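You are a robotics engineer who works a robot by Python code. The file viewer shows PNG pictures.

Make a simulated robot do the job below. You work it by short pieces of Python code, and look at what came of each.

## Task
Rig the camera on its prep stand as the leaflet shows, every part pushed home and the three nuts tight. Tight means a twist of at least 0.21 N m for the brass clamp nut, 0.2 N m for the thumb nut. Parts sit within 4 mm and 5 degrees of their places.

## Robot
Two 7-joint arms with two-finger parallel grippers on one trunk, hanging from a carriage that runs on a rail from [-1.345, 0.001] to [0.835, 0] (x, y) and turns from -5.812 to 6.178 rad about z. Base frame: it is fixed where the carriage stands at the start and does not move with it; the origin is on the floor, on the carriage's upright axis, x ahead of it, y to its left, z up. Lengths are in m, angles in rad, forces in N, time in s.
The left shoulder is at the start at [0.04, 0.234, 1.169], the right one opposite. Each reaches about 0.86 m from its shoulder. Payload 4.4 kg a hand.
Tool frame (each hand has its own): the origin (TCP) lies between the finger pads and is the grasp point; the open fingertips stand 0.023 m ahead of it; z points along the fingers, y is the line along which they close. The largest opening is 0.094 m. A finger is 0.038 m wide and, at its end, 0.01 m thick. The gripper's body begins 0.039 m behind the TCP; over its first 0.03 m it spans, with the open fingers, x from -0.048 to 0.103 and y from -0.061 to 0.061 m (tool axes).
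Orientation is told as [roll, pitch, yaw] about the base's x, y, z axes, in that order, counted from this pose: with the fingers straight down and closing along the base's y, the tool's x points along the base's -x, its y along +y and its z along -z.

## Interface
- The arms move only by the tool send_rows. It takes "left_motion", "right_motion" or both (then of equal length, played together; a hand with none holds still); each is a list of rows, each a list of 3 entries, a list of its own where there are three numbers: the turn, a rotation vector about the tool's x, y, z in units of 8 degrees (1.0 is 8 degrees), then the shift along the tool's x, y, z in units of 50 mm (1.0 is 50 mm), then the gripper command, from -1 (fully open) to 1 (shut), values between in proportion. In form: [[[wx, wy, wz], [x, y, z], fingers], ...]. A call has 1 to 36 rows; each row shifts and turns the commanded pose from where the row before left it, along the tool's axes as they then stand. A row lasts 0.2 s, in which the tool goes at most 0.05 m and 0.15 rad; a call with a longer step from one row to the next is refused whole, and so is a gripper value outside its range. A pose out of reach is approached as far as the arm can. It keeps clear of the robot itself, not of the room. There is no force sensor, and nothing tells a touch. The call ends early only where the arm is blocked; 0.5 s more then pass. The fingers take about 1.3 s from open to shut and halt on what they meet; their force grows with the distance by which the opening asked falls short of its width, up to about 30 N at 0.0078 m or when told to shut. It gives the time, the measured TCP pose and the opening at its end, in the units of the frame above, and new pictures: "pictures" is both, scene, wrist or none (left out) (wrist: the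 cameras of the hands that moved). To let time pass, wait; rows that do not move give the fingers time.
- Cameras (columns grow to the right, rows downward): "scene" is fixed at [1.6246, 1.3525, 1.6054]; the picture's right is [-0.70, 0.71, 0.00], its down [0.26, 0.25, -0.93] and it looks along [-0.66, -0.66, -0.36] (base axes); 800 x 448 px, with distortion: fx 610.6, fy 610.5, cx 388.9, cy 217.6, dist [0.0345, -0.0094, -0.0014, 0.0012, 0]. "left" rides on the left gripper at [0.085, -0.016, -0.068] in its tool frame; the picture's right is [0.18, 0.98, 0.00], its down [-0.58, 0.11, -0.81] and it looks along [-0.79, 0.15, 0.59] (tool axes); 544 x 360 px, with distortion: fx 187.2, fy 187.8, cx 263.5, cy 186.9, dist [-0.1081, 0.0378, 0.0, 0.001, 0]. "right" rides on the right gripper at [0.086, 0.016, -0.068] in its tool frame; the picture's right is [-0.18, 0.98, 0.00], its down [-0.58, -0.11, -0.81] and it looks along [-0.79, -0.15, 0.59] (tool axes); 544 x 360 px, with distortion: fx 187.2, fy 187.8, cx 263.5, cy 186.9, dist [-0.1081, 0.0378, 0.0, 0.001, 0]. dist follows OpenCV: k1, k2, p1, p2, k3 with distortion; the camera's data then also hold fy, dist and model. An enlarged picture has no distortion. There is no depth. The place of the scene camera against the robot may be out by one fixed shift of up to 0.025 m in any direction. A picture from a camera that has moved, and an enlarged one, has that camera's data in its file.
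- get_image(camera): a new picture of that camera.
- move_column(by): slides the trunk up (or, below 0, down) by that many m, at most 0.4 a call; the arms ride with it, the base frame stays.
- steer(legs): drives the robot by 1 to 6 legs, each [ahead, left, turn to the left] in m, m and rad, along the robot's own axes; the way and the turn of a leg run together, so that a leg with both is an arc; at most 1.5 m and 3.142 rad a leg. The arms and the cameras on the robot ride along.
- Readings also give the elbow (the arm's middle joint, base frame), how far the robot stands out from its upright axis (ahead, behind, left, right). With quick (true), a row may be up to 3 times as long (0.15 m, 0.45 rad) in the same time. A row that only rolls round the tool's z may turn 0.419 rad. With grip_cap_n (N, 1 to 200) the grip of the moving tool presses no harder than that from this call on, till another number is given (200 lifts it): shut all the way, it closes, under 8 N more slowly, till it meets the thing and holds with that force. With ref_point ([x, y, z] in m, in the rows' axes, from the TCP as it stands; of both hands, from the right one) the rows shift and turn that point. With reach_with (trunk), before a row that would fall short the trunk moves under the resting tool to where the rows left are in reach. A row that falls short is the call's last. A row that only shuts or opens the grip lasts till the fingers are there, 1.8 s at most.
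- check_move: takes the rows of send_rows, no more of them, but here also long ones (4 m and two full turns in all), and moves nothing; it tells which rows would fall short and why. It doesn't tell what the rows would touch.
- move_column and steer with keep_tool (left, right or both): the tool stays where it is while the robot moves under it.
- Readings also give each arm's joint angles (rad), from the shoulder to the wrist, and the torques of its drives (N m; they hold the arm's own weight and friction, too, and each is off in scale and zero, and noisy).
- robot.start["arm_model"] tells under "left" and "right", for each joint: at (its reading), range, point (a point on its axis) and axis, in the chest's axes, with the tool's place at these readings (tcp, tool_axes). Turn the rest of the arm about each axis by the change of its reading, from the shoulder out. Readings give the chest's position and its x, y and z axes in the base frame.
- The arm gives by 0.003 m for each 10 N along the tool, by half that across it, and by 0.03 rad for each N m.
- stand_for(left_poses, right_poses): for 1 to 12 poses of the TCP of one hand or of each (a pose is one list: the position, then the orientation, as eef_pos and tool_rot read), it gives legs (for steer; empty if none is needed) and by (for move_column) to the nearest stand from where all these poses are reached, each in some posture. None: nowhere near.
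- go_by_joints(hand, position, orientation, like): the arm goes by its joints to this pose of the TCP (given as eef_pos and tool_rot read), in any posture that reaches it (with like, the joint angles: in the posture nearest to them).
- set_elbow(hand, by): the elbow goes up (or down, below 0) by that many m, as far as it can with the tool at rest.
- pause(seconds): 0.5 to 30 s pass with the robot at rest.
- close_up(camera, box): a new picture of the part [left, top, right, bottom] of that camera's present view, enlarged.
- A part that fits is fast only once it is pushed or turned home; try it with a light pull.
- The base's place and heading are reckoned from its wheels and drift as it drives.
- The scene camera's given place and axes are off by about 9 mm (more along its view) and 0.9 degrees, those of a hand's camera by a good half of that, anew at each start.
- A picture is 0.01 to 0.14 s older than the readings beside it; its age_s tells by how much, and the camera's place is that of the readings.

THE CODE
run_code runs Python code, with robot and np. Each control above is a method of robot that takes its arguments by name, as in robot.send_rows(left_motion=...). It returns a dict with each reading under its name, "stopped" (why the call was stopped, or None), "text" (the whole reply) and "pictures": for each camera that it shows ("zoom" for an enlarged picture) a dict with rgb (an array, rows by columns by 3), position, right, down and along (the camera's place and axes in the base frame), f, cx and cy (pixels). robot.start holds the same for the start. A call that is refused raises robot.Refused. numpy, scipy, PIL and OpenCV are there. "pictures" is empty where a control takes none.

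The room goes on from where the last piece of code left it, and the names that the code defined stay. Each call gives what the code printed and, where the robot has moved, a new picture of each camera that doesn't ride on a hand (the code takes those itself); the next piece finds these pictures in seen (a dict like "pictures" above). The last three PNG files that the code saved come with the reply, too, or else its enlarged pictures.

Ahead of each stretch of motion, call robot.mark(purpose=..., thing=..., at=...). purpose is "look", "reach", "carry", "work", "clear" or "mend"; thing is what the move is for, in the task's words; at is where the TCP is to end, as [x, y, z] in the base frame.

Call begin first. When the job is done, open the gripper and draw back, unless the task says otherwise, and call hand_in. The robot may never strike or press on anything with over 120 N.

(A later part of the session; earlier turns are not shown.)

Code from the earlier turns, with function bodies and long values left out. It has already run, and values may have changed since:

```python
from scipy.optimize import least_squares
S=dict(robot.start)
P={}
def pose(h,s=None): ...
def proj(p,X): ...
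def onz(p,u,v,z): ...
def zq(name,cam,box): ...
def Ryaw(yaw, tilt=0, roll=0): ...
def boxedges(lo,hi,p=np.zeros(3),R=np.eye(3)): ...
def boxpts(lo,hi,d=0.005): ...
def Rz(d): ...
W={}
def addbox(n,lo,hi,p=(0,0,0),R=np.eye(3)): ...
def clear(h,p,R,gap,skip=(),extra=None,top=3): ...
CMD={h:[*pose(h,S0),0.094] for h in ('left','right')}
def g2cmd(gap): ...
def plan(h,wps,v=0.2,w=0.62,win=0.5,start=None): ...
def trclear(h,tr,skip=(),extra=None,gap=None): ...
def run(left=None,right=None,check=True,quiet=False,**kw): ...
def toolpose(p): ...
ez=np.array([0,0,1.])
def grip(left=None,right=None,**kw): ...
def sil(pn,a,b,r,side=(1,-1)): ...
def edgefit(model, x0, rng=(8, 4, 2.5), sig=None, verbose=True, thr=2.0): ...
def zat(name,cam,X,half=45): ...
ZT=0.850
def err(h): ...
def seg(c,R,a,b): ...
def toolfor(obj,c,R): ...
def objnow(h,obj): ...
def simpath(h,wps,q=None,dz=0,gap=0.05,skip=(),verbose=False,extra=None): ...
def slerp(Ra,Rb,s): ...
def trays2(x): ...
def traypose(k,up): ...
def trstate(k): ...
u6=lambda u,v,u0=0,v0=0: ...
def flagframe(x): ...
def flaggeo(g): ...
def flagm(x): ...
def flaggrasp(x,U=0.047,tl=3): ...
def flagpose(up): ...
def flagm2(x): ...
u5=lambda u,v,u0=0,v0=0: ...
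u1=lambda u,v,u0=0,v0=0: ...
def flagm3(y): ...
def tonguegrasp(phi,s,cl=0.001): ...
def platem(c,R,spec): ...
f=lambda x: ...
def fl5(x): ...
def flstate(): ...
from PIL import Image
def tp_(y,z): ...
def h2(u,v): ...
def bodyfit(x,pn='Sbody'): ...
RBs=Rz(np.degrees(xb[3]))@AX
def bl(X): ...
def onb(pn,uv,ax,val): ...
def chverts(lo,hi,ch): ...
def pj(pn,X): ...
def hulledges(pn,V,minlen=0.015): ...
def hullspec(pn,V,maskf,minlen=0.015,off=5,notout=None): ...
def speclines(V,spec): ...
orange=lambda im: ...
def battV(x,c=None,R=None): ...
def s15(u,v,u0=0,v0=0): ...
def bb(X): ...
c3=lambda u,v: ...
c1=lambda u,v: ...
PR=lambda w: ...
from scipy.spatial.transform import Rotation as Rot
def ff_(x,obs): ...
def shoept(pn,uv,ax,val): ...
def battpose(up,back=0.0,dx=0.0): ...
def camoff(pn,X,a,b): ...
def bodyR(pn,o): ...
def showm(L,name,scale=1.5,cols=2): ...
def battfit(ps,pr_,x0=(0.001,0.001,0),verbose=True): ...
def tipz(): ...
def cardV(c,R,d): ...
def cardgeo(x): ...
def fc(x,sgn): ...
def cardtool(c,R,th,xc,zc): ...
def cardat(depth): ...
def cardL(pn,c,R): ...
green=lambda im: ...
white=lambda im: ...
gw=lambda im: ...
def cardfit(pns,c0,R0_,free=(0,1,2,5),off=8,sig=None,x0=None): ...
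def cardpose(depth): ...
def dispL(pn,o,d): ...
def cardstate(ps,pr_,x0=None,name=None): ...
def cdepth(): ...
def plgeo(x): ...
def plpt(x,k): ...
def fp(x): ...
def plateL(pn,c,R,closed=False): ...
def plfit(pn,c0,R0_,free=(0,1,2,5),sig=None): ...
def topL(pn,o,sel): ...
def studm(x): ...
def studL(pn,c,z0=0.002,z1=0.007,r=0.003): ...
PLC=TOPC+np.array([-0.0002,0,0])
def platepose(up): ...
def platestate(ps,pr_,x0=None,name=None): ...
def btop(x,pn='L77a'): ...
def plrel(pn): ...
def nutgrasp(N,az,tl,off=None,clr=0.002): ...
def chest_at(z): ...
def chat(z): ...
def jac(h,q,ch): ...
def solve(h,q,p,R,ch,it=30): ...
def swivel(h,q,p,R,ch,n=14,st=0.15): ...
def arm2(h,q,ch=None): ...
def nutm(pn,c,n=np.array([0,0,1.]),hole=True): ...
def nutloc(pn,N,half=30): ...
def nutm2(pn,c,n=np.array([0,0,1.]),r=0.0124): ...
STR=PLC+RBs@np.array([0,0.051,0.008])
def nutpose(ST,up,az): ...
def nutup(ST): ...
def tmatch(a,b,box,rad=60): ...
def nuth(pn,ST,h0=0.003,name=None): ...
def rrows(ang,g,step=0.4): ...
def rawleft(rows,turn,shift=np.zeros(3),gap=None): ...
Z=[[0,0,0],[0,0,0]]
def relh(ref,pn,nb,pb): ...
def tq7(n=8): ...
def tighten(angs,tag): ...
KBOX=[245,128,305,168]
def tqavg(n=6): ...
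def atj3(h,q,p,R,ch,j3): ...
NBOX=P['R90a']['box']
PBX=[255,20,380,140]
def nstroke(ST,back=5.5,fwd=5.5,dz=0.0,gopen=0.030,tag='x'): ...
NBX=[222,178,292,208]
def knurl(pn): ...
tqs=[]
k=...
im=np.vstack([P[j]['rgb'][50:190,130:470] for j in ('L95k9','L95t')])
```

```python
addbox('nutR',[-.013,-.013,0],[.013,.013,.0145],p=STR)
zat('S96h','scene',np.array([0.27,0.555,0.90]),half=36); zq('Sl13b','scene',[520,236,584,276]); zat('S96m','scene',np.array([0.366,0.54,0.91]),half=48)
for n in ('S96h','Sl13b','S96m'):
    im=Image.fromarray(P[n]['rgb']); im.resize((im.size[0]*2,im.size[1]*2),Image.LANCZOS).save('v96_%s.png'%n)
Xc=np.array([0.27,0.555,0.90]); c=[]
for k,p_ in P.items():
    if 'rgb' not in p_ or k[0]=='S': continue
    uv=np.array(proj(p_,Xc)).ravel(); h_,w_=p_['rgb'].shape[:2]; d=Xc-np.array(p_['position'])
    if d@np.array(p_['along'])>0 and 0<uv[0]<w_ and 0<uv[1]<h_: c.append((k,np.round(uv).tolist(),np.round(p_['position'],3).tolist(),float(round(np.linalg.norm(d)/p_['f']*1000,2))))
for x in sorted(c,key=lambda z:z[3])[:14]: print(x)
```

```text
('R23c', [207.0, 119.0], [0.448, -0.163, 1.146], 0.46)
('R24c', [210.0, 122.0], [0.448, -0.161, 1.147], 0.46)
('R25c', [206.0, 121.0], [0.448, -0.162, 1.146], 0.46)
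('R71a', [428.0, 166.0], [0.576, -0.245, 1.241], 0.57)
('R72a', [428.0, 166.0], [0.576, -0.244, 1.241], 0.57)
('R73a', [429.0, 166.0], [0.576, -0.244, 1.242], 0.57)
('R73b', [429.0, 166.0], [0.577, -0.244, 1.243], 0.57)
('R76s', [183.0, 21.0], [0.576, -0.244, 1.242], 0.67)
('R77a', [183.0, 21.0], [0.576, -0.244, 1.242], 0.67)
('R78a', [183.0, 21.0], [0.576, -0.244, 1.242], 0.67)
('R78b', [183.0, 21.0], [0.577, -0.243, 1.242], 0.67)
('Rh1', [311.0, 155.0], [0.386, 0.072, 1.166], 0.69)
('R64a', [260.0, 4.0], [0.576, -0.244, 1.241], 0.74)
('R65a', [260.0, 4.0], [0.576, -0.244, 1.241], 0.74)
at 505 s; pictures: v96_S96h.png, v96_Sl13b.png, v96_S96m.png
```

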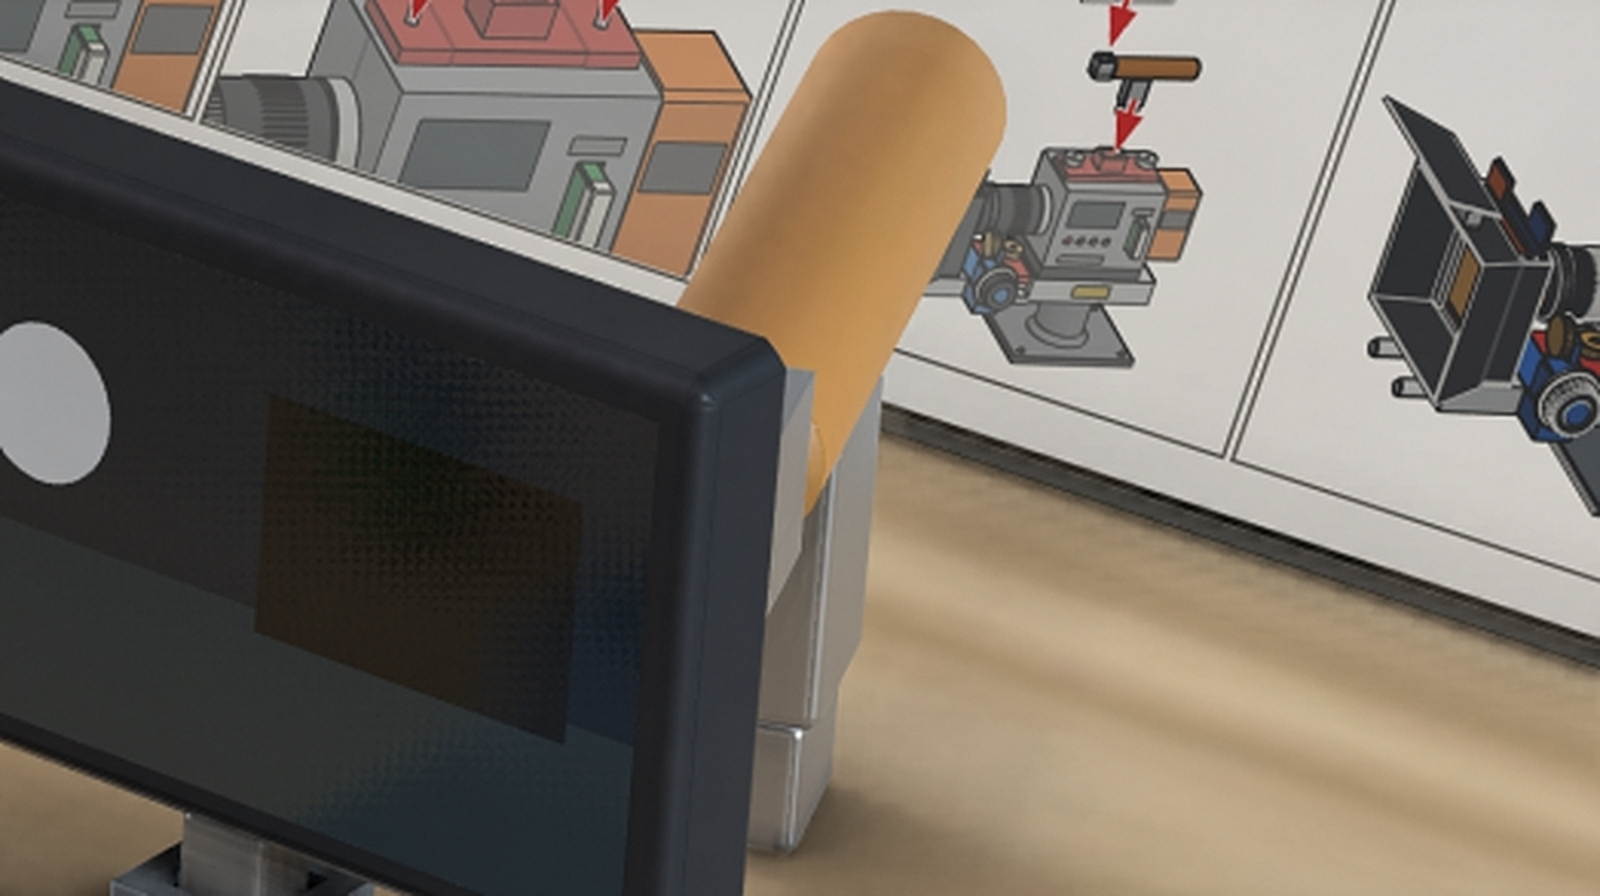

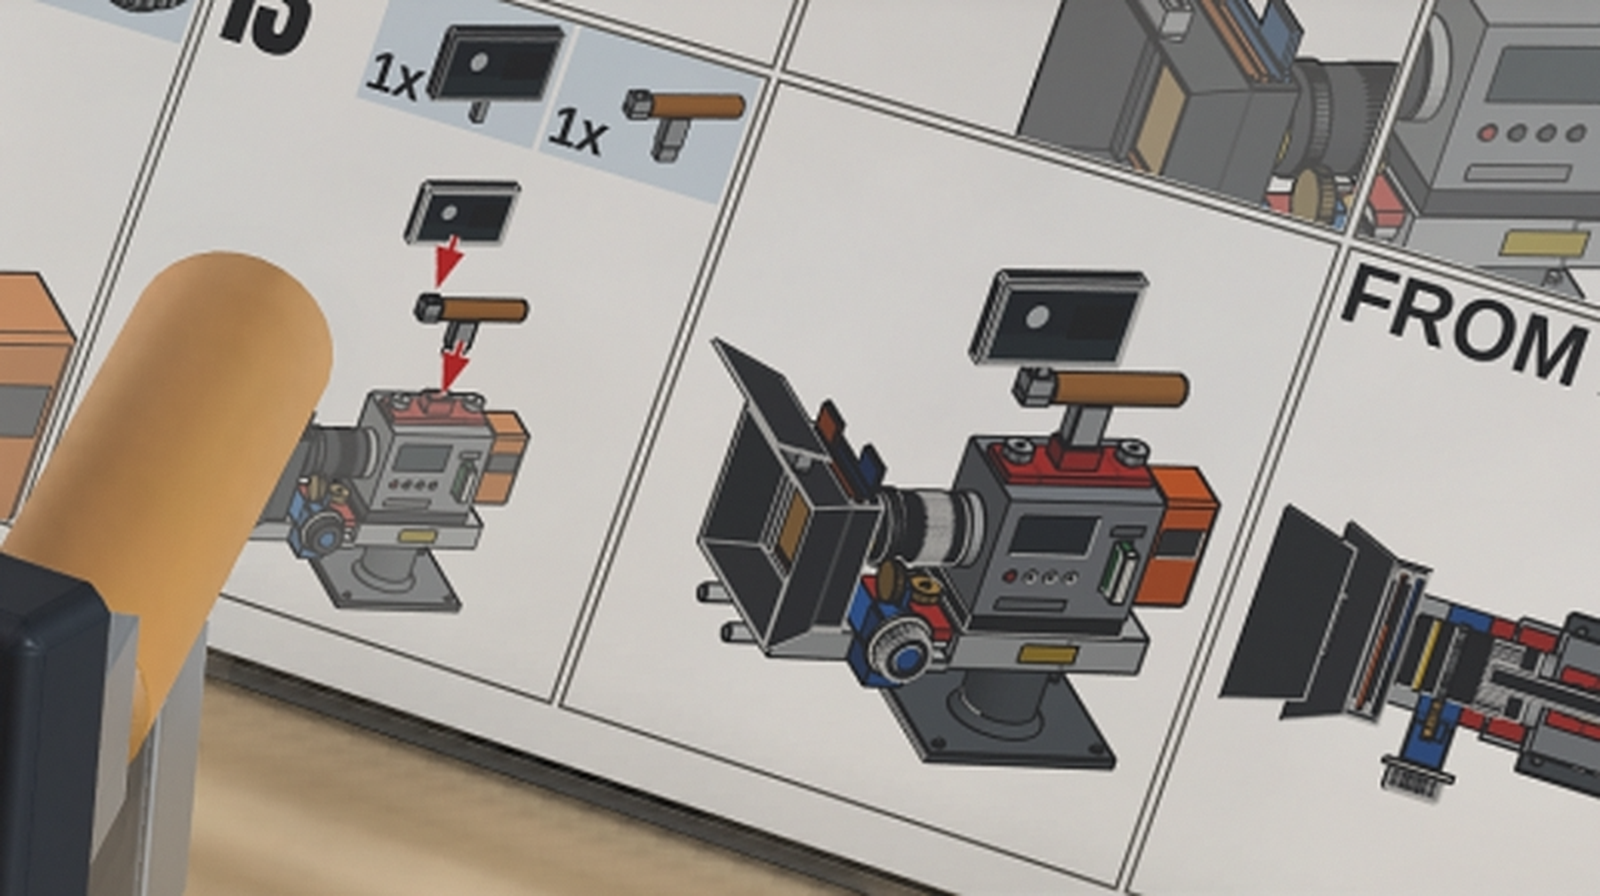

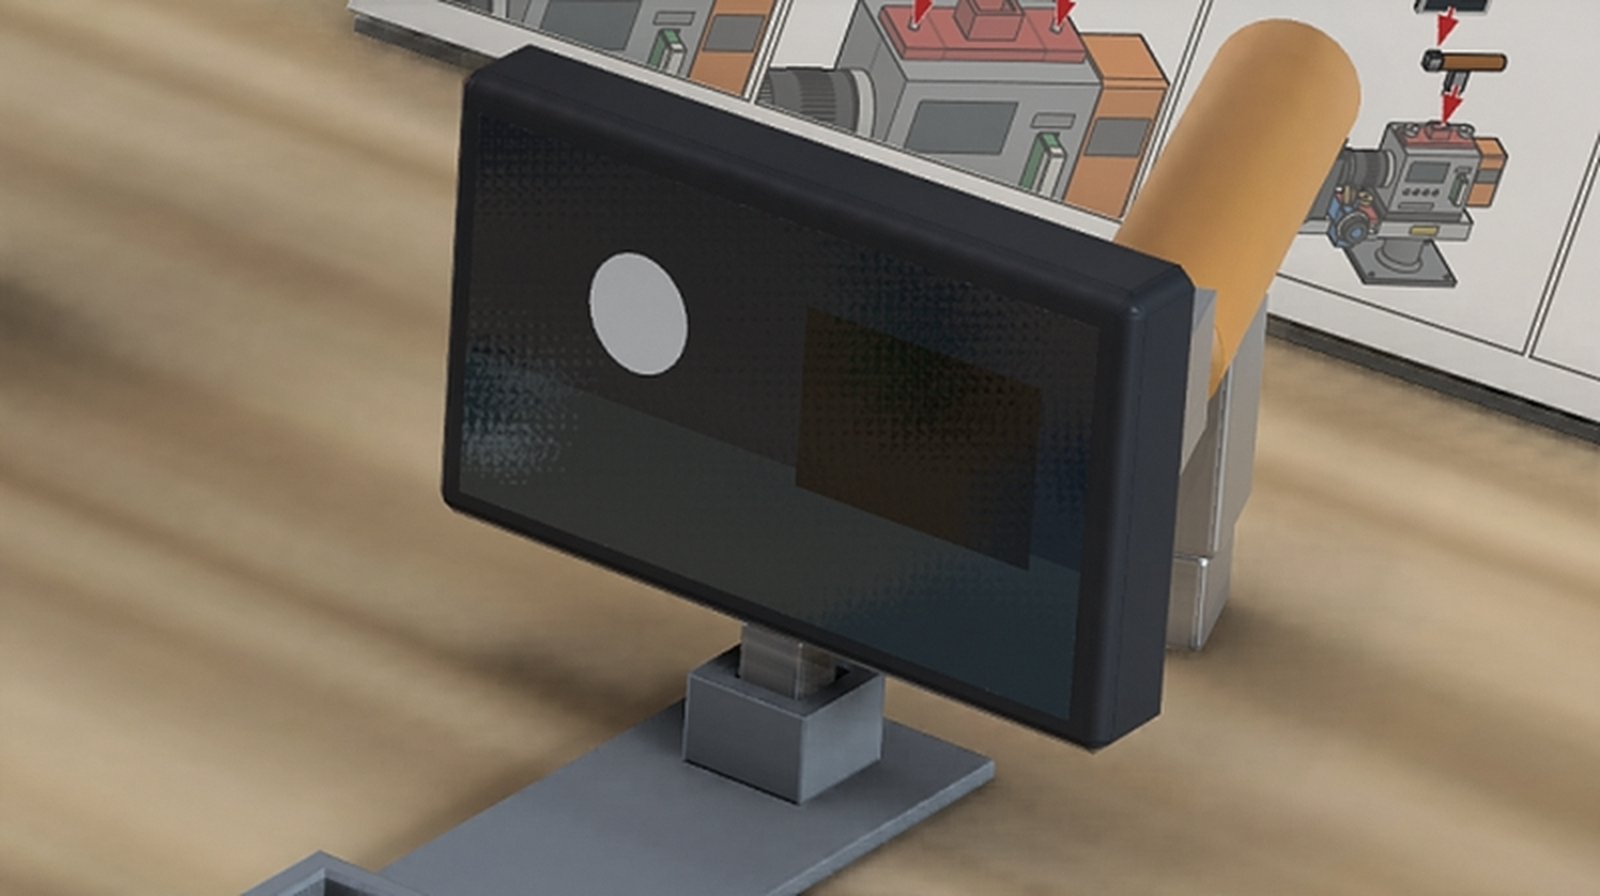

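```python
Image.fromarray(P['L1d']['rgb'][155:325,190:460]).resize((270*5,170*5),Image.LANCZOS).save('v96_h1.png')
Image.fromarray(P['L63']['rgb'][70:240,0:170]).resize((170*5,170*5),Image.LANCZOS).save('v96_h2.png')
lo,hi,p_,R_=W['leaflet']; print(W['leaflet'],W['handle'],W['mon'])
print(onz(P['S96h'],*h2(1590,655),ZT),onz(P['S96h'],*h2(900,432),ZT))
```

```text
(array([-0.01, -0.02,  0.  ]), array([0.41 , 0.29 , 0.005]), array([0.0371, 0.3119, 1.0905]), array([[-0.0386,  0.5004, -0.8649],
       [ 0.9992,  0.0102, -0.0387],
       [-0.0105, -0.8657, -0.5004]])) (array([-0.075, -0.016,  0.   ]), array([0.08 , 0.016, 0.086]), array([0.265, 0.549, 0.85 ]), array([[ 0.9397, -0.342 ,  0.    ],
       [ 0.342 ,  0.9397,  0.    ],
       [ 0.    ,  0.    ,  1.    ]])) (array([0.354, 0.474, 0.85 ]), array([0.378, 0.605, 0.962]), array([0., 0., 0.]), array([[1., 0., 0.],
       [0., 1., 0.],
       [0., 0., 1.]]))
[0.159  0.6069 0.85  ] [0.1623 0.5058 0.85  ]
at 505 s; pictures: v96_h1.png, v96_h2.png
```

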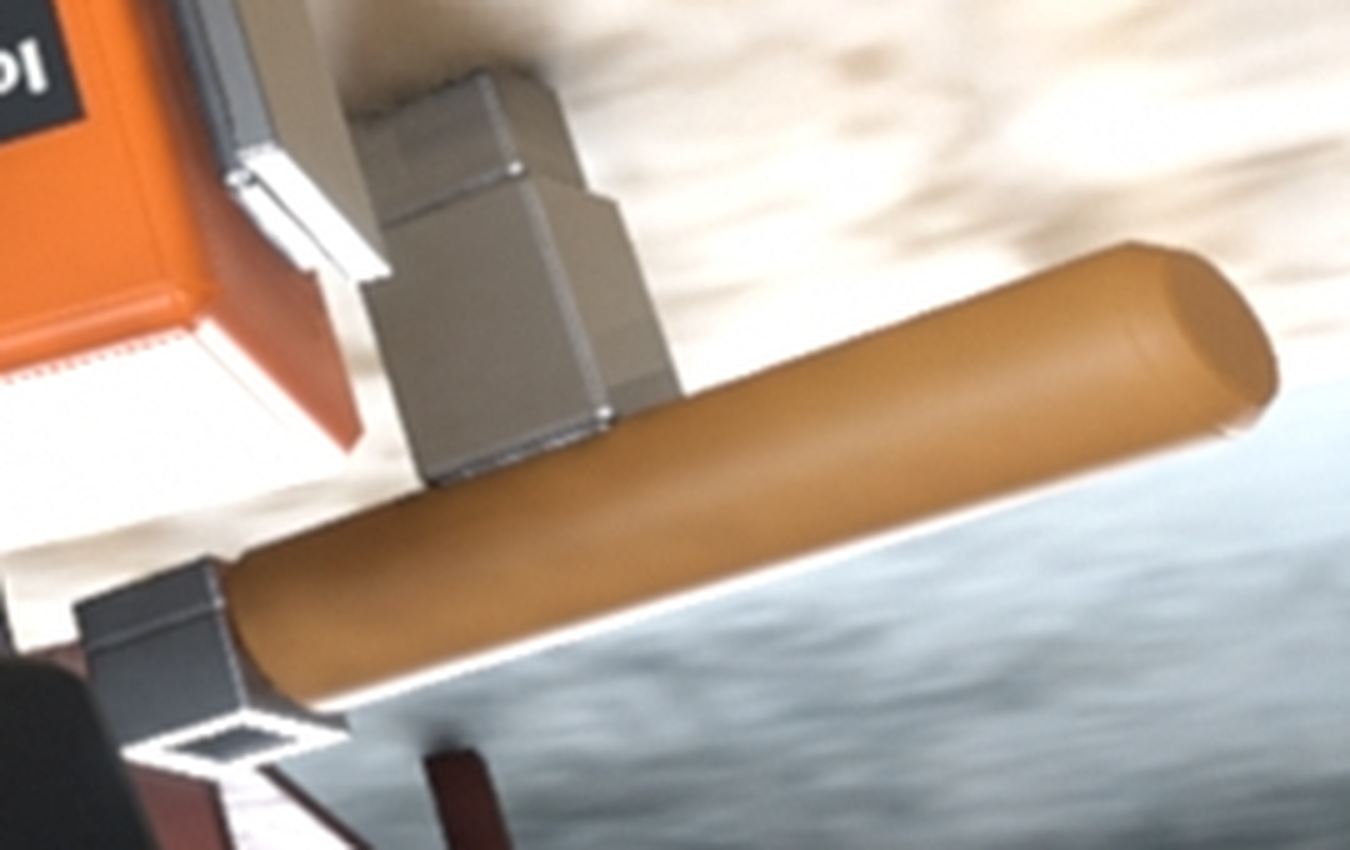

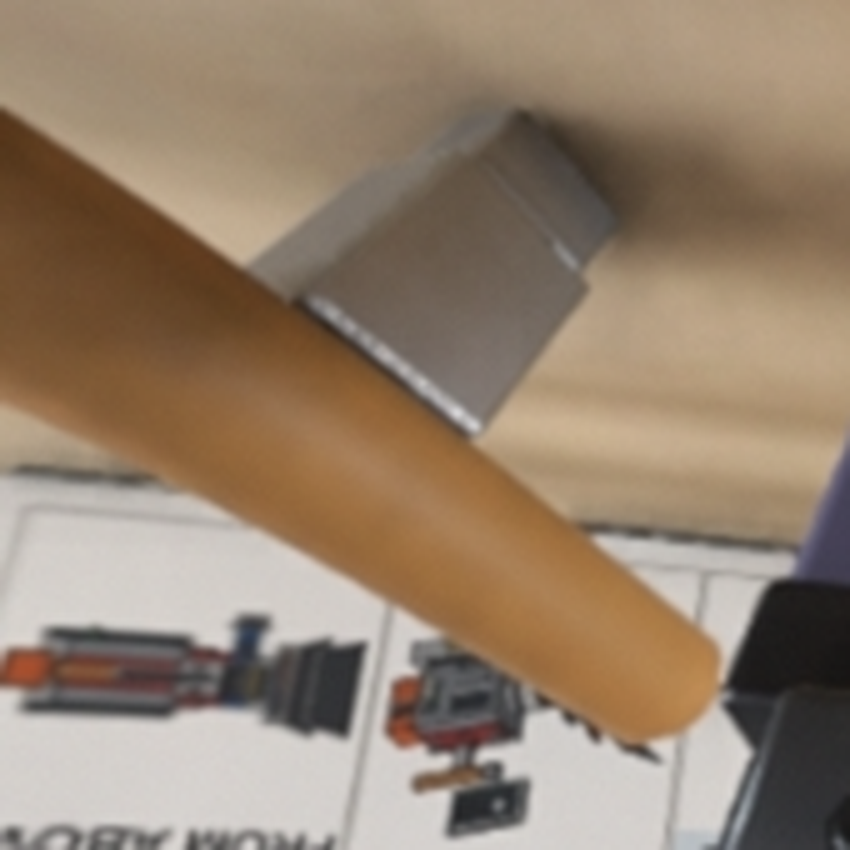

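```python
k1=lambda u,v:((u+.5)/5-.5+190,(v+.5)/5-.5+155); k2=lambda u,v:((u+.5)/5-.5,(v+.5)/5-.5+70)
names='cx cy yaw ta tb ht pa pb hp sw sl ys zs0 zs1 y1 hz'.split()
def hpt(d,k):
    t_,a,b=k
    return np.array({'t0':(a*d['ta']/2,b*d['tb']/2,0),'t1':(a*d['ta']/2,b*d['tb']/2,d['ht']),'p0':(a*d['pa']/2,b*d['pb']/2,d['ht']),'p1':(a*d['pa']/2,b*d['pb']/2,d['hp']),
      's0':(a*d['sw']/2,d['ys']+b*d['sl']/2,d['zs0']),'s1':(a*d['sw']/2,d['ys']+b*d['sl']/2,d['zs1']),'g':(0,d['y1'],d['hz'])}[t_])
ptsH=[('L1d',k,k1(*uv)) for k,uv in [(('t0',-1,1),(485,70)),(('t0',-1,-1),(350,120)),(('p0',-1,1),(523,172)),(('p0',1,1),(617,200)),(('p1',-1,1),(606,420)),(('p1',-1,-1),(428,487)),(('s0',-1,-1),(73,605)),(('s0',-1,1),(210,557)),(('s1',-1,1),(243,710)),(('s1',-1,-1),(120,752)),(('s1',1,1),(348,735)),(('s1',1,-1),(228,778)),(('g',0,0),(1222,328))]]
ptsH+=[('L63',k,k2(*uv)) for k,uv in [(('t0',-1,-1),(520,110)),(('t0',-1,1),(620,222)),(('p0',-1,1),(590,283)),(('p1',-1,1),(477,436)),(('p1',-1,-1),(300,298))]]
ptsH+=[('S96h',k,h2(*uv)) for k,uv in [(('t0',1,-1),(792,854)),(('t1',1,-1),(798,733)),(('p0',1,-1),(812,724)),(('p0',1,1),(862,640)),(('p1',1,1),(882,380)),(('t0',1,1),(831,785)),(('s1',1,1),(814,371)),(('s0',1,1),(800,553))]]
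def fh_(x):
    d=dict(zip(names,x)); c=np.array([d['cx'],d['cy'],ZT]); R=Rz(np.degrees(d['yaw'])); r=[]
    for pn,k,uv in ptsH:
        X=c+R@hpt(d,k); j={'L1d':16,'L63':18,'S96h':20}[pn]; X=X+camoff(pn,0,x[j],x[j+1])
        r+=list((pj(pn,X)[0]-np.array(uv))*np.linalg.norm(X-P[pn]['position'])/P[pn]['f']*1000)
    return np.array(r+list(x[16:]*np.array([300,300,500,500,800,800])))
x0=np.r_[0.27,0.555,np.radians(110),0.015,0.024,0.018,0.02,0.026,0.06,0.022,0.022,-0.055,0.06,0.085,0.075,0.07,np.zeros(6)]
r=least_squares(fh_,x0,loss='soft_l1',f_scale=0.7); HD=dict(zip(names,r.x)); print({k:round(v*1000,1) for k,v in HD.items()},np.degrees(HD['yaw']),np.round(r.x[16:]*1000,1)); print(np.round(r.fun,1))
cH=np.array([HD['cx'],HD['cy'],ZT]); RH=Rz(np.degrees(HD['yaw']))
offH={pn:camoff(pn,0,*r.x[j:j+2]) for pn,j in (('L1d',16),('L63',18),('S96h',20))}
def gripL(pn,c,R,r,hz,y0,y1): return [(pn,np.array(l)) for l in sil(pn,c+R@np.array([0,y0,hz]),c+R@np.array([0,y1,hz]),r)]
def gm(x):
    return gripL('L1d',cH+offH['L1d']+RH[:,0]*x[2],RH,x[0],x[1],0.025,0.065)+gripL('L63',cH+offH['L63']+RH[:,0]*x[2],RH,x[0],x[1],0.025,0.065)+gripL('S96h',cH+offH['S96h']+RH[:,0]*x[2],RH,x[0],x[1],0.025,0.065)
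xg=edgefit(gm,np.array([0.013,HD['hz'],0]),rng=(10,5,3),sig=[.003,.003,.001])
L=gm(xg)
for pn in offH:
    c=cH+offH[pn]; d=HD
    for lo,hi in (([-d['ta']/2,-d['tb']/2,0],[d['ta']/2,d['tb']/2,d['ht']]),([-d['pa']/2,-d['pb']/2,d['ht']],[d['pa']/2,d['pb']/2,d['hp']]),([-d['sw']/2,d['ys']-d['sl']/2,d['zs0']],[d['sw']/2,d['ys']+d['sl']/2,d['zs1']])):
        L+=[(pn,np.array(e)) for e in boxedges(lo,hi,c,RH)]
showm(L,'v96_fit',scale=1.2)
```

```text
{'cx': np.float64(272.5), 'cy': np.float64(553.7), 'yaw': np.float64(1942.4), 'ta': np.float64(14.5), 'tb': np.float64(22.0), 'ht': np.float64(18.7), 'pa': np.float64(19.7), 'pb': np.float64(25.7), 'hp': np.float64(57.2), 'sw': np.float64(22.7), 'sl': np.float64(20.8), 'ys': np.float64(-55.9), 'zs0': np.float64(57.7), 'zs1': np.float64(81.8), 'y1': np.float64(76.0), 'hz': np.float64(68.0)} 111.2931877400222 [ 1.2  0.3 -0.7  0.6 -0.3 -0.4]
[ 0.2 -0.6 -1.8  2.1  0.4 -0.1 -0.2  0.2  0.4 -0.2 -0.7 -0.5  1.5 -0.3 -0.8  0.5  0.7  0.4 -0.2 -0.   0.6  0.3 -1.1 -0.5 -0.   0.   1.  -0.1 -0.5
 -0.7 -0.1  0.3 -0.4 -0.2  0.3  0.4 -0.3  0.2  0.3 -1.6  0.8  0.8 -0.4  0.8  0.1 -1.4 -0.8 -0.3  0.3  0.4  0.2  0.2  0.4  0.1 -0.4  0.3 -0.2 -0.3]
fit [ 0.0134  0.0681 -0.0002] med|r| [3.2, 0.0, 0.8, 0.5, 0.1, 1.1]
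at 505 s; pictures: v96_fit.png
```

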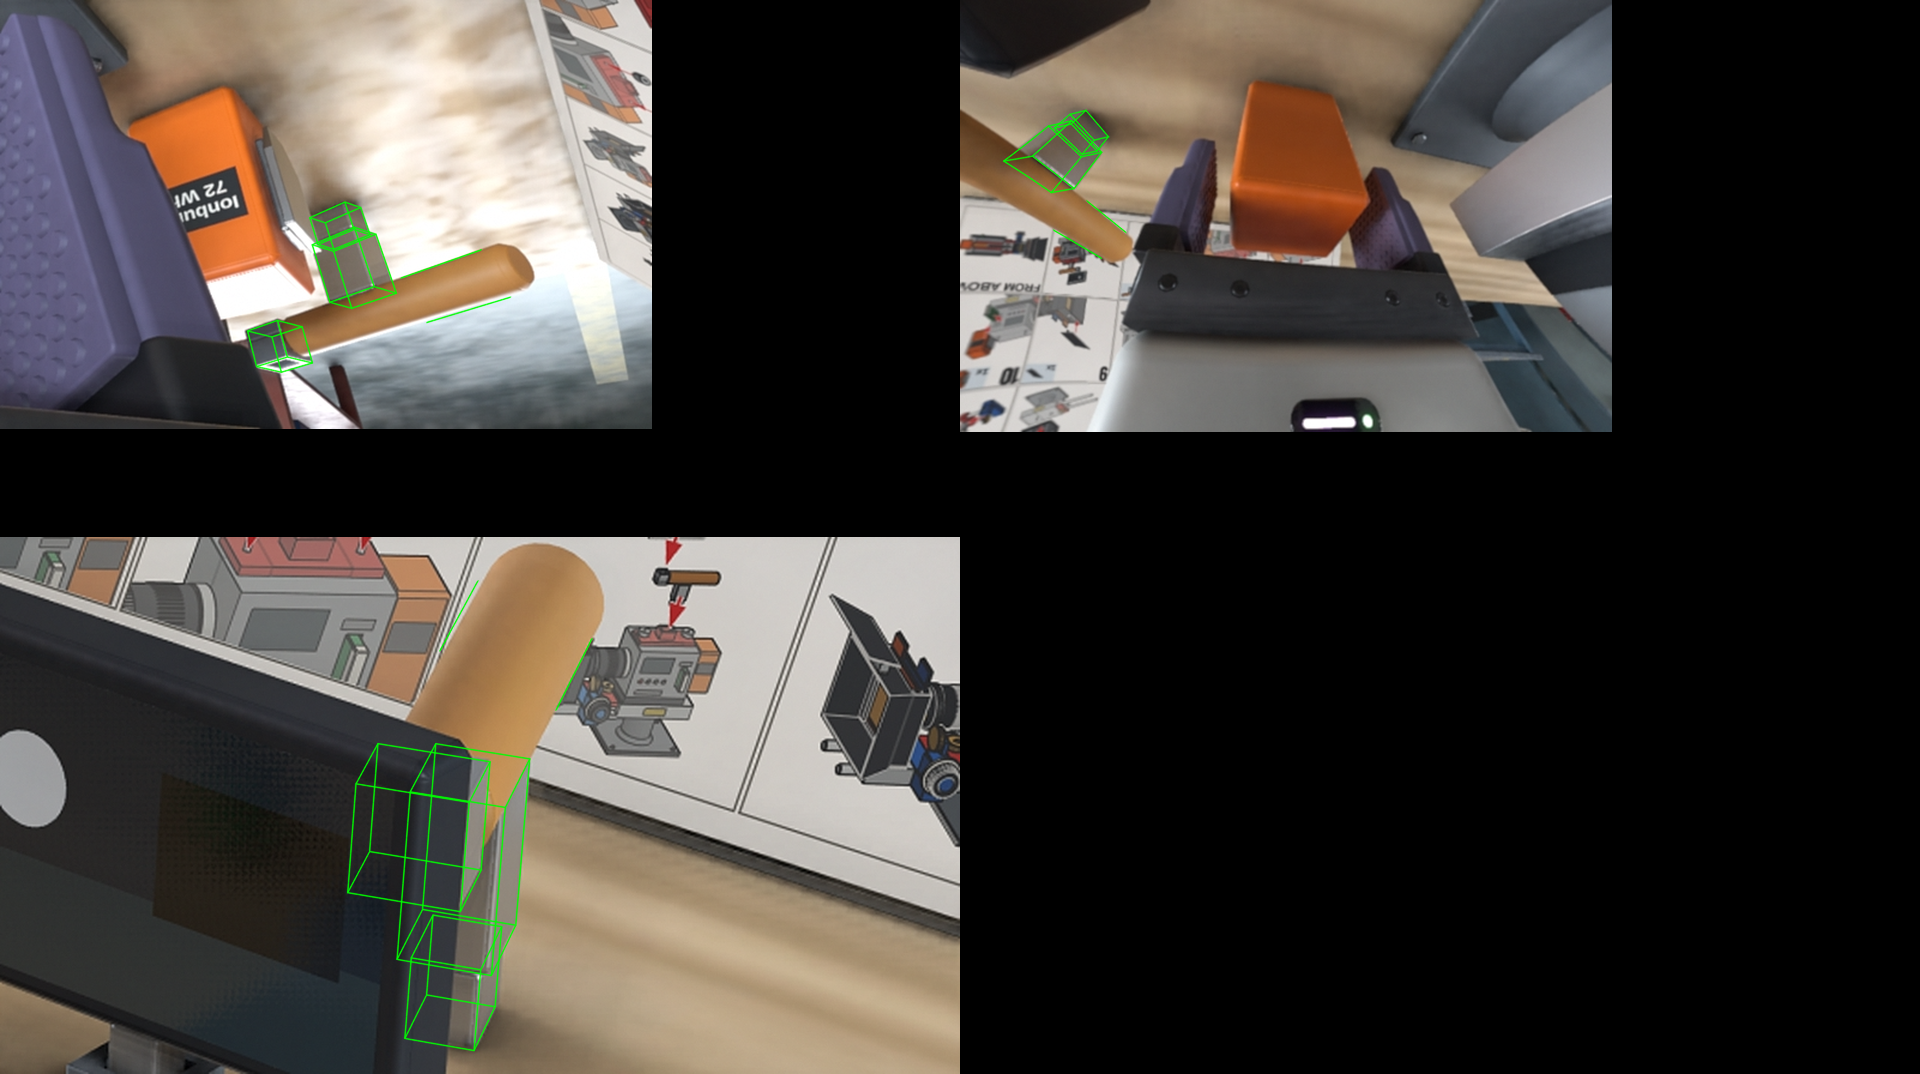

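```python
HD['r']=0.0123; HD['hz']=0.0676
def handleboxes(c,R,pre='h'):
    addbox(pre+'post',[-0.010,-0.013,0],[0.010,0.013,0.058],p=c,R=R); addbox(pre+'grip',[-0.0124,-0.067,0.055],[0.0124,0.076,0.082],p=c,R=R)
W.pop('handle',None); handleboxes(cH,RH)
azH=np.degrees(HD['yaw'])+90
pGH=cH+np.array([0,0,HD['hz']+0.008])+RH[:,1]*0.002; RGH=Ryaw(azH-180)
robot.mark(purpose='clear',thing='thumb nut',at=[0.366,0.276,1.16])
rawleft([Z+[float(g2cmd(0.031))]],0,gap=0.031); print(S['left_finger_gap'])
pl,Rl=CMD['left'][0].copy(),CMD['left'][1].copy(); az0=np.degrees(np.arctan2(Rl[1,0],Rl[0,0])); print(az0)
e=np.array([-1.0,0.0,-1.5])/1000
wl=[dict(p=pl+np.array([0,0,0.03]),R=Ryaw(az0+4-180),g=0.031,v=0.1)]
for s,pp in ((0.25,(0.35,0.345,1.165)),(0.5,(0.32,0.43,1.14)),(0.75,(0.29,0.51,1.08)),(1.0,pGH-e+np.array([0,0,0.065]))):
    wl.append(dict(p=np.array(pp),R=Ryaw(az0+4+(azH-az0-4)*s-180),g=0.031+0.025*min(1,2*s)))
trl=plan('left',wl,w=0.72); cl=trclear('left',trl[1:]); print(len(trl),cl)
q=None
for d in wl+[dict(p=pGH,R=RGH)]:
    q,inf=simpath('left',[(d['p'],d['R'])],q=q); print(np.round(q,2),inf['err'],inf['lim'],inf['arm'],arm2('left',q))
print(clear('left',pGH,RGH,0.056))
```

```text
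0.0305
-56.390672284166996
35 [(3.9, 'psock', 0, [0.019, 0.026, 0.023]), (5.7, 'nutR', 0, [0.0, 0.016, 0.023]), (14.2, 'bstudR', 0, [0.0, 0.016, 0.023]), (20.2, 'plate', 0, [0.019, 0.026, 0.023])]
[ 1.92  1.12 -2.07  2.35  1.55 -1.34 -2.86] 0.0 0.15 (0.163, 'psock') (0.14693182145332534, 'psock')
[ 1.9   1.37 -1.99  2.35  1.56 -1.46 -1.97] 0.0 0.15 (0.178, 'leaflet') (0.1671191147700605, 'nutR')
[ 1.81  1.63 -1.94  2.31  1.48 -1.49 -1.16] 0.0 0.16 (0.157, 'leaflet') (0.17443926965175563, 'leaflet')
[ 1.66  1.79 -1.96  2.17  1.38 -1.33 -0.33] 0.0 0.22 (0.143, 'leaflet') (0.14851890656761885, 'leaflet')
[ 1.45  1.74 -2.05  1.99  1.32 -1.02  0.68] 0.0 0.36 (0.128, 'leaflet') (0.12724853973828396, 'leaflet')
[ 1.28  1.6  -2.1   1.87  1.28 -0.8   0.75] 0.0 0.46 (0.109, 'mon') (0.09278288426990727, 'mon')
[(15.4, 'hgrip', [0.0, -0.028, -0.002]), (17.8, 'hpost', [0.0, -0.028, 0.018]), (32.5, 'mon', [-0.049, -0.017, -0.044])]
at 505 s; pictures: scene
```

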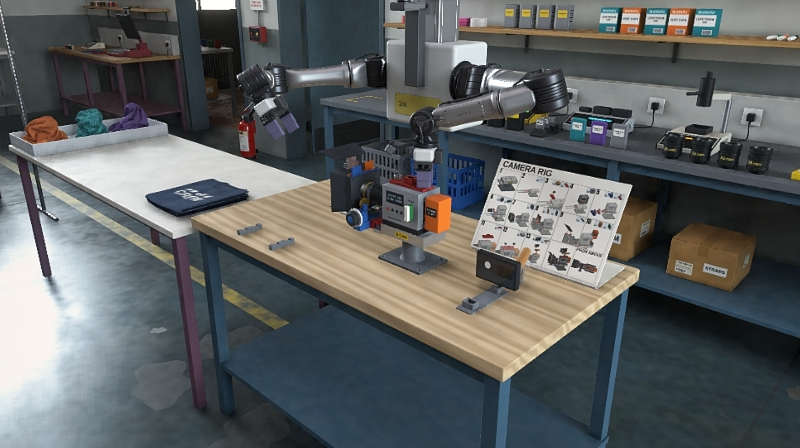

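```python
robot.mark(purpose='reach',thing='handle',at=list(pGH))
run(left=trl)
zat('L97a','left',cH+np.array([0,0,0.068])+RH[:,1]*0.01,half=150)
def hm(x,pn='L97a'):
    c=cH+RH@np.array([x[0],x[1],0]); R=Rz(np.degrees(x[2]))@RH
    d=HD
    return gripL(pn,c,R,HD['r'],HD['hz'],-0.04,0.068)+[(pn,seg(c,R,(-0.009,d['ys']-d['sl']/2,d['zs1']),(0.009,d['ys']-d['sl']/2,d['zs1'])))]
x=edgefit(hm,np.zeros(3),rng=(8,4,2),sig=[.002,.002,.02]); print(np.round(x*1000,1))
zq('S97p','scene',P['S77a']['box'])
showm(hm(x),'v97_a',scale=2); Image.fromarray(P['S97p']['rgb']).resize((1200,672),Image.LANCZOS).save('v97_p.png')
```

```text
t 512.8 rows 35
left p [0.2715 0.5535 0.9904] err mm [-0.1  0.5 -1.7] rot mrad [-3.1  5.2 -1.6] gap 0.0555 
   q [1.642, 1.752, -2.224, 1.977, 1.309, -1.052, 0.667] tq [3.19, -0.45, 5.72, 1.44, -0.02, 0.0, 0.22] elb [-0.0009, 0.6047, 1.3214]
fit [-0.0002 -0.0022 -0.0081] med|r| [0.1, 2.0, 0.0]
[-0.2 -2.2 -8.1]
at 513 s; pictures: scene, v97_a.png, v97_p.png
```

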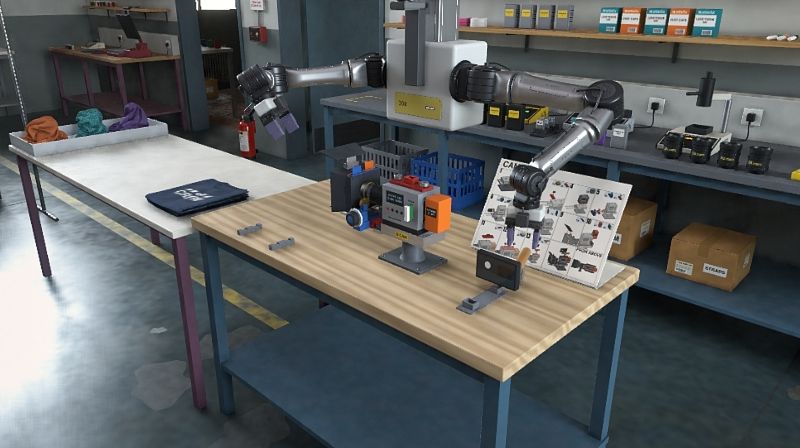

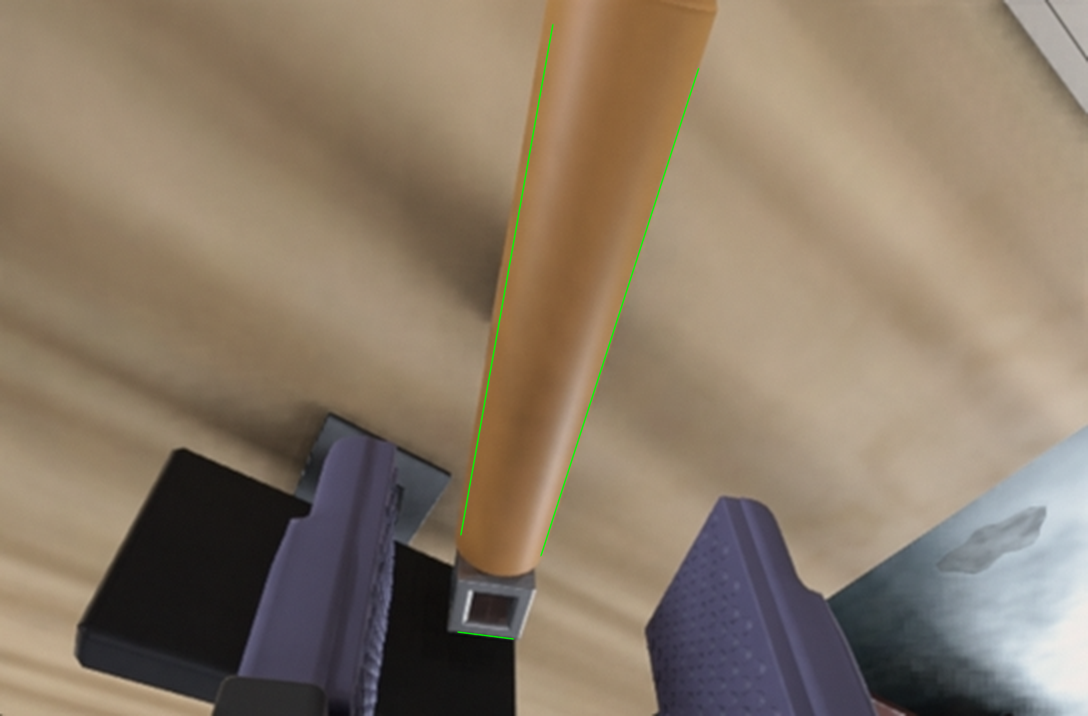

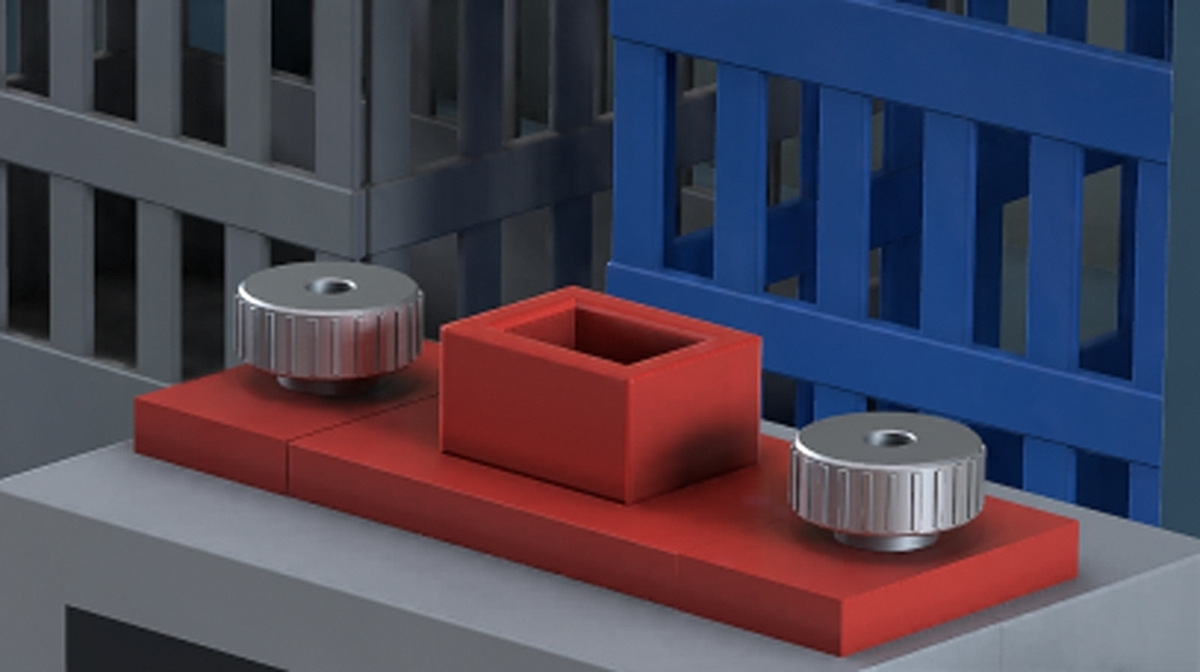

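```python
def hm(x,pn='L97a',y0=-0.04):
    c=cH+RH@np.array([x[0],x[1],0]); R=Rz(np.degrees(x[2]))@RH; d=HD
    return gripL(pn,c,R,x[3],HD['hz'],y0,0.062)+[(pn,seg(c,R,(-0.009,d['ys']-d['sl']/2,d['zs1']),(0.009,d['ys']-d['sl']/2,d['zs1'])))]
x=edgefit(hm,np.array([0,-0.002,0,0.0129]),rng=(4,3,2),sig=[.002,.002,.02,.002]); print(np.round(x*1000,1))
cH2=cH+RH@np.array([x[0],x[1]*0.4,0]); RH2=Rz(np.degrees(x[2]))@RH
# socket of the plate
zat('S97s','scene',PLC+ez*0.02,half=13); zat('R97s','right',PLC+ez*0.02,half=20)
def sockL(pn,c,R):
    a,b,H=0.013,0.01715,0.0261
    if pn[0]=='S': L=[seg(c,R,(a,-b,0.011),(a,-b,H-.002)),seg(c,R,(-a,b,0.011),(-a,b,H-.002)),seg(c,R,(a-.002,-b,H),(-a+.002,-b,H)),seg(c,R,(-a,-b+.002,H),(-a,b-.002,H))]
    else: L=[seg(c,R,(a,b,0.014),(a,b,H-.002)),seg(c,R,(-a,-b,0.018),(-a,-b,H-.001)),seg(c,R,(a-.002,b,H),(-a+.002,b,H)),seg(c,R,(-a,-b+.002,H),(-a,b-.002,H))]
    return [(pn,l) for l in L]
xs_=edgefit(lambda x:sockL('S97s',PLC+camoff('S97s',0,*x),RBs),np.zeros(2),rng=(6,3,2),sig=[.002,.002]); oSs=camoff('S97s',0,*xs_)
xr_=edgefit(lambda x:sockL('R97s',PLC+camoff('R97s',0,*x),RBs),np.zeros(2),rng=(6,3,2),sig=[.002,.002]); oRs=camoff('R97s',0,*xr_)
showm(sockL('S97s',PLC+oSs,RBs)+sockL('R97s',PLC+oRs,RBs),'v97_s',scale=1.3)
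azH=np.degrees(np.arctan2(RH2[1,1],RH2[0,1])); RGH=Ryaw(azH-180); pGH=cH2+np.array([0,0,HD['hz']+0.008])+RH2[:,1]*0.002
e=err('left')/1000; Rerr=pose('left')[1]@CMD['left'][1].T
run(left=plan('left',[dict(p=pGH-e+ez*0.0005,R=Rerr.T@RGH,g=0.046,v=0.09)]))
zq('L97b','left',[185,15,385,215]); zq('S97h','scene',P['S96h']['box'])
x=edgefit(lambda x:hm(x,'L97b',-0.01),x,rng=(8,4,2),sig=[.002,.002,.02,.002]); 
pt_,Rt_=toolpose(P['L97b']); c=cH+RH@np.array([x[0],x[1],0]); print('grip axis in tool',np.round(Rt_.T@(c+ez*HD['hz']-pt_)*1000,1),np.round(Rt_.T@Rz(np.degrees(x[2]))@RH[:,1],4))
showm(hm(x,'L97b',-0.01),'v97_b',scale=1.6)
```

```text
fit [-0.0008 -0.0022 -0.0063  0.0131] med|r| [0.1, 0.0, 0.0]
[-0.8 -2.2 -6.3 13.1]
fit [-0.0003  0.0001] med|r| [0.2, 0.7, 0.0, 0.0]
fit [-0.0007 -0.0002] med|r| [0.9, 1.1, 0.2, 0.1]
t 514.5 rows 6
left p [0.2704 0.553  0.9267] err mm [-1.4  0.2 -1.1] rot mrad [-0.8 10.4  0.1] gap 0.0463 
   q [1.496, 1.599, -2.316, 1.861, 1.276, -0.798, 0.752] tq [4.82, 1.63, 5.16, 1.03, -0.02, 0.05, 0.27] elb [0.0522, 0.6107, 1.3255]
fit [-0.0004 -0.0022 -0.0069  0.0132] med|r| [0.1, 0.1, None]
grip axis in tool [-4.2 -0.6  8.9] [1.     0.0029 0.003 ]
at 514 s; pictures: scene, v97_b.png
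```

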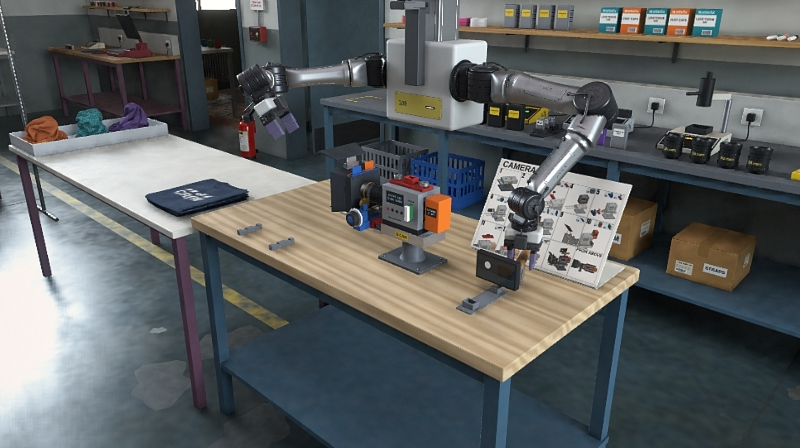

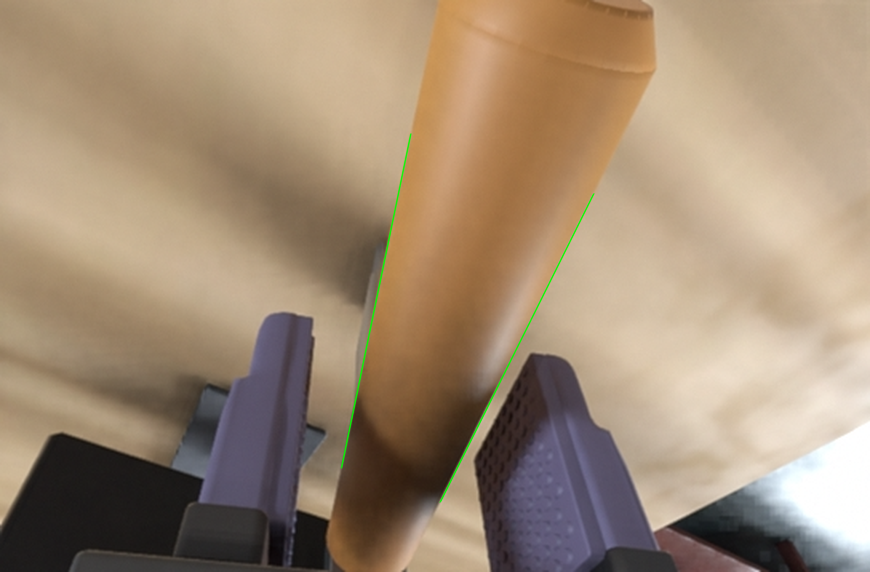

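```python
pl,Rl=CMD['left'][0].copy(),CMD['left'][1].copy(); pl2=pl-Rl[:,1]*0.0004
run(left=[(pl2,Rl,0.034),(pl2,Rl,0.0)],quiet=True); grip(left=0.0)
zq('S97i','scene',P['S96h']['box'])
print('grip end',tmatch('S96h','S97i',[400,2,510,90],10),'foot',tmatch('S96h','S97i',[382,350,430,432],10))
p,R=pose('left'); cg=cH2+RH2[:,0]*0.0
HOBJ=(R.T@(cg-p),R.T@RH2); print(HOBJ)
Image.fromarray(P['S97i']['rgb']).save('v97_i.png')
```

```text
grip t 515.7 None 0.0254 0.0894
grip end [10.   10.    0.18] foot [0.65 0.   0.98]
(array([-0.0033, -0.0012,  0.0766]), array([[-0.0017,  1.    ,  0.004 ],
       [ 1.    ,  0.0017,  0.004 ],
       [ 0.004 ,  0.004 , -1.    ]]))
at 516 s; pictures: scene, v97_i.png
```

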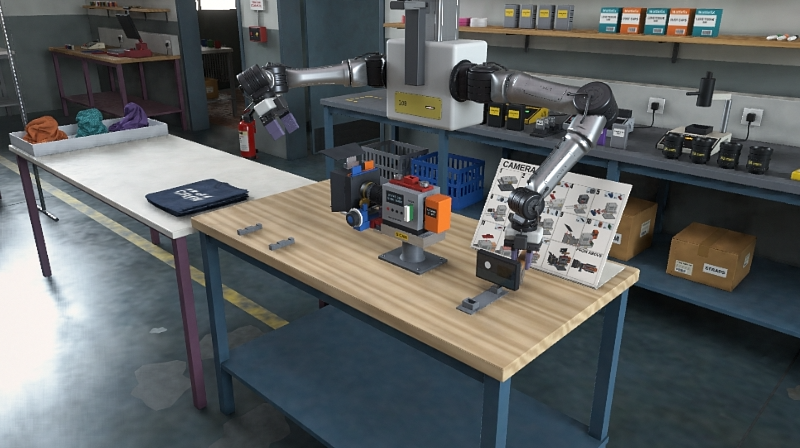

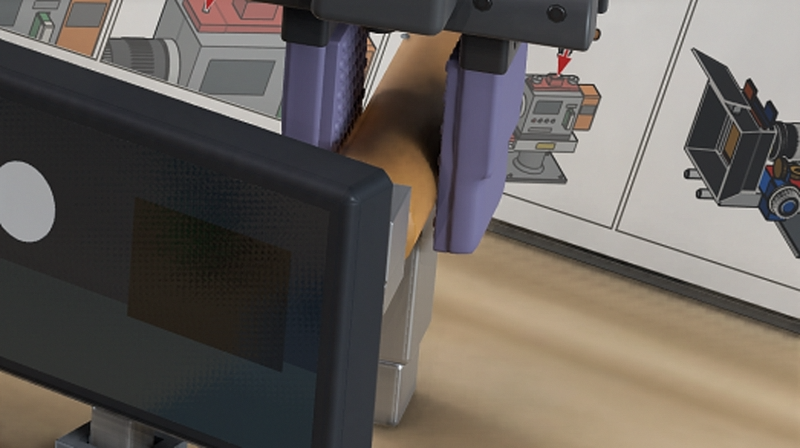

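```python
HOBJ=(np.array([-0.0033,-0.0003,0.0766]),HOBJ[1]); W.pop('hpost'); W.pop('hgrip')
SOCK=PLC+ez*0.0261+np.array([0.0003,-0.0003,0])
def handlepose(up): return toolfor(HOBJ,SOCK+ez*up,RBs)
ph,Rh=handlepose(0.005)
p0,R0_=CMD['left'][0].copy(),CMD['left'][1].copy()
e=np.array([-0.5,0.7,-2.0])/1000
wl=[dict(p=p0+np.array([-0.003,0,0.08]),R=R0_,g=0.0,v=0.12),dict(p=np.array([0.29,0.49,1.14]),R=slerp(R0_,Rh,0.25),g=0.0),dict(p=np.array([0.335,0.37,1.225]),R=slerp(R0_,Rh,0.62),g=0.0),dict(p=ph+np.array([-0.003,0.02,0.024]),R=slerp(R0_,Rh,0.98),g=0.0),dict(p=ph-e,R=Rh,g=0.0,v=0.06)]
trl=plan('left',wl,w=0.7)
ex_=np.array([HOBJ[0]+HOBJ[1]@q for q in np.vstack([boxpts([-0.01,-0.013,0],[0.01,0.013,0.058],0.006),boxpts([-0.013,-0.069,0.055],[0.013,0.076,0.082],0.008)])])
cl=trclear('left',trl[2:],extra=ex_,gap=0.026); print(len(trl),cl)
q=None
for d in wl:
    q,inf=simpath('left',[(d['p'],d['R'])],q=q); print(np.round(q,2),inf['err'],inf['lim'],arm2('left',q))
if cl[0][0]>4:
    robot.mark(purpose='carry',thing='handle',at=list(handlepose(-0.018)[0]))
    run(left=trl)
    zat('S98a','scene',SOCK+ez*0.03,half=28); zat('R98a','right',SOCK+ez*0.03,half=40)
    c,Rn=objnow('left',HOBJ); print(np.round((c-SOCK)*1000,1))
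    for n in ('S98a','R98a'):
        im=Image.fromarray(P[n]['rgb']); im.resize((im.size[0]*2,im.size[1]*2),Image.LANCZOS).save('v98_%s.png'%n)
```

```text
23 [(7.0, 'psock', 20, [-0.016, -0.01, 0.077]), (11.5, 'mon', 0, [-0.072, -0.013, 0.021]), (25.1, 'plate', 20, [-0.016, -0.01, 0.077]), (26.1, 'nutR', 18, [0.01, 0.01, 0.077])]
[ 1.65  1.79 -2.18  2.01  1.3  -1.1   0.66] 0.0 0.29 (0.12093562004305877, 'leaflet')
[ 1.83  1.81 -1.93  2.25  1.45 -1.53  0.34] 0.0 0.26 (0.15625051966333783, 'leaflet')
[ 1.92  1.47 -1.79  2.36  1.68 -1.64  0.06] 0.0 0.15 (0.21806457186543893, 'leaflet')
[ 1.84  1.08 -1.76  2.37  1.69 -1.52 -0.25] 0.0 0.13 (0.20965573332807175, 'psock')
[ 1.78  1.01 -1.77  2.37  1.63 -1.48 -0.23] 0.0 0.15 (0.187612877015982, 'psock')
t 520.6 rows 23
left p [0.3659 0.2284 1.1944] err mm [-0.6  1.1 -1.7] rot mrad [-6.   1.  -1.7] gap 0.0254 
   q [1.651, 1.023, -1.618, 2.365, 1.611, -1.555, -0.227] tq [12.67, -0.4, 6.12, -0.26, 0.07, -0.18, 0.32] elb [0.2622, 0.5403, 1.3624]
[ 0.3 -0.4  4.8]
at 521 s; pictures: scene, v98_S98a.png, v98_R98a.png
```

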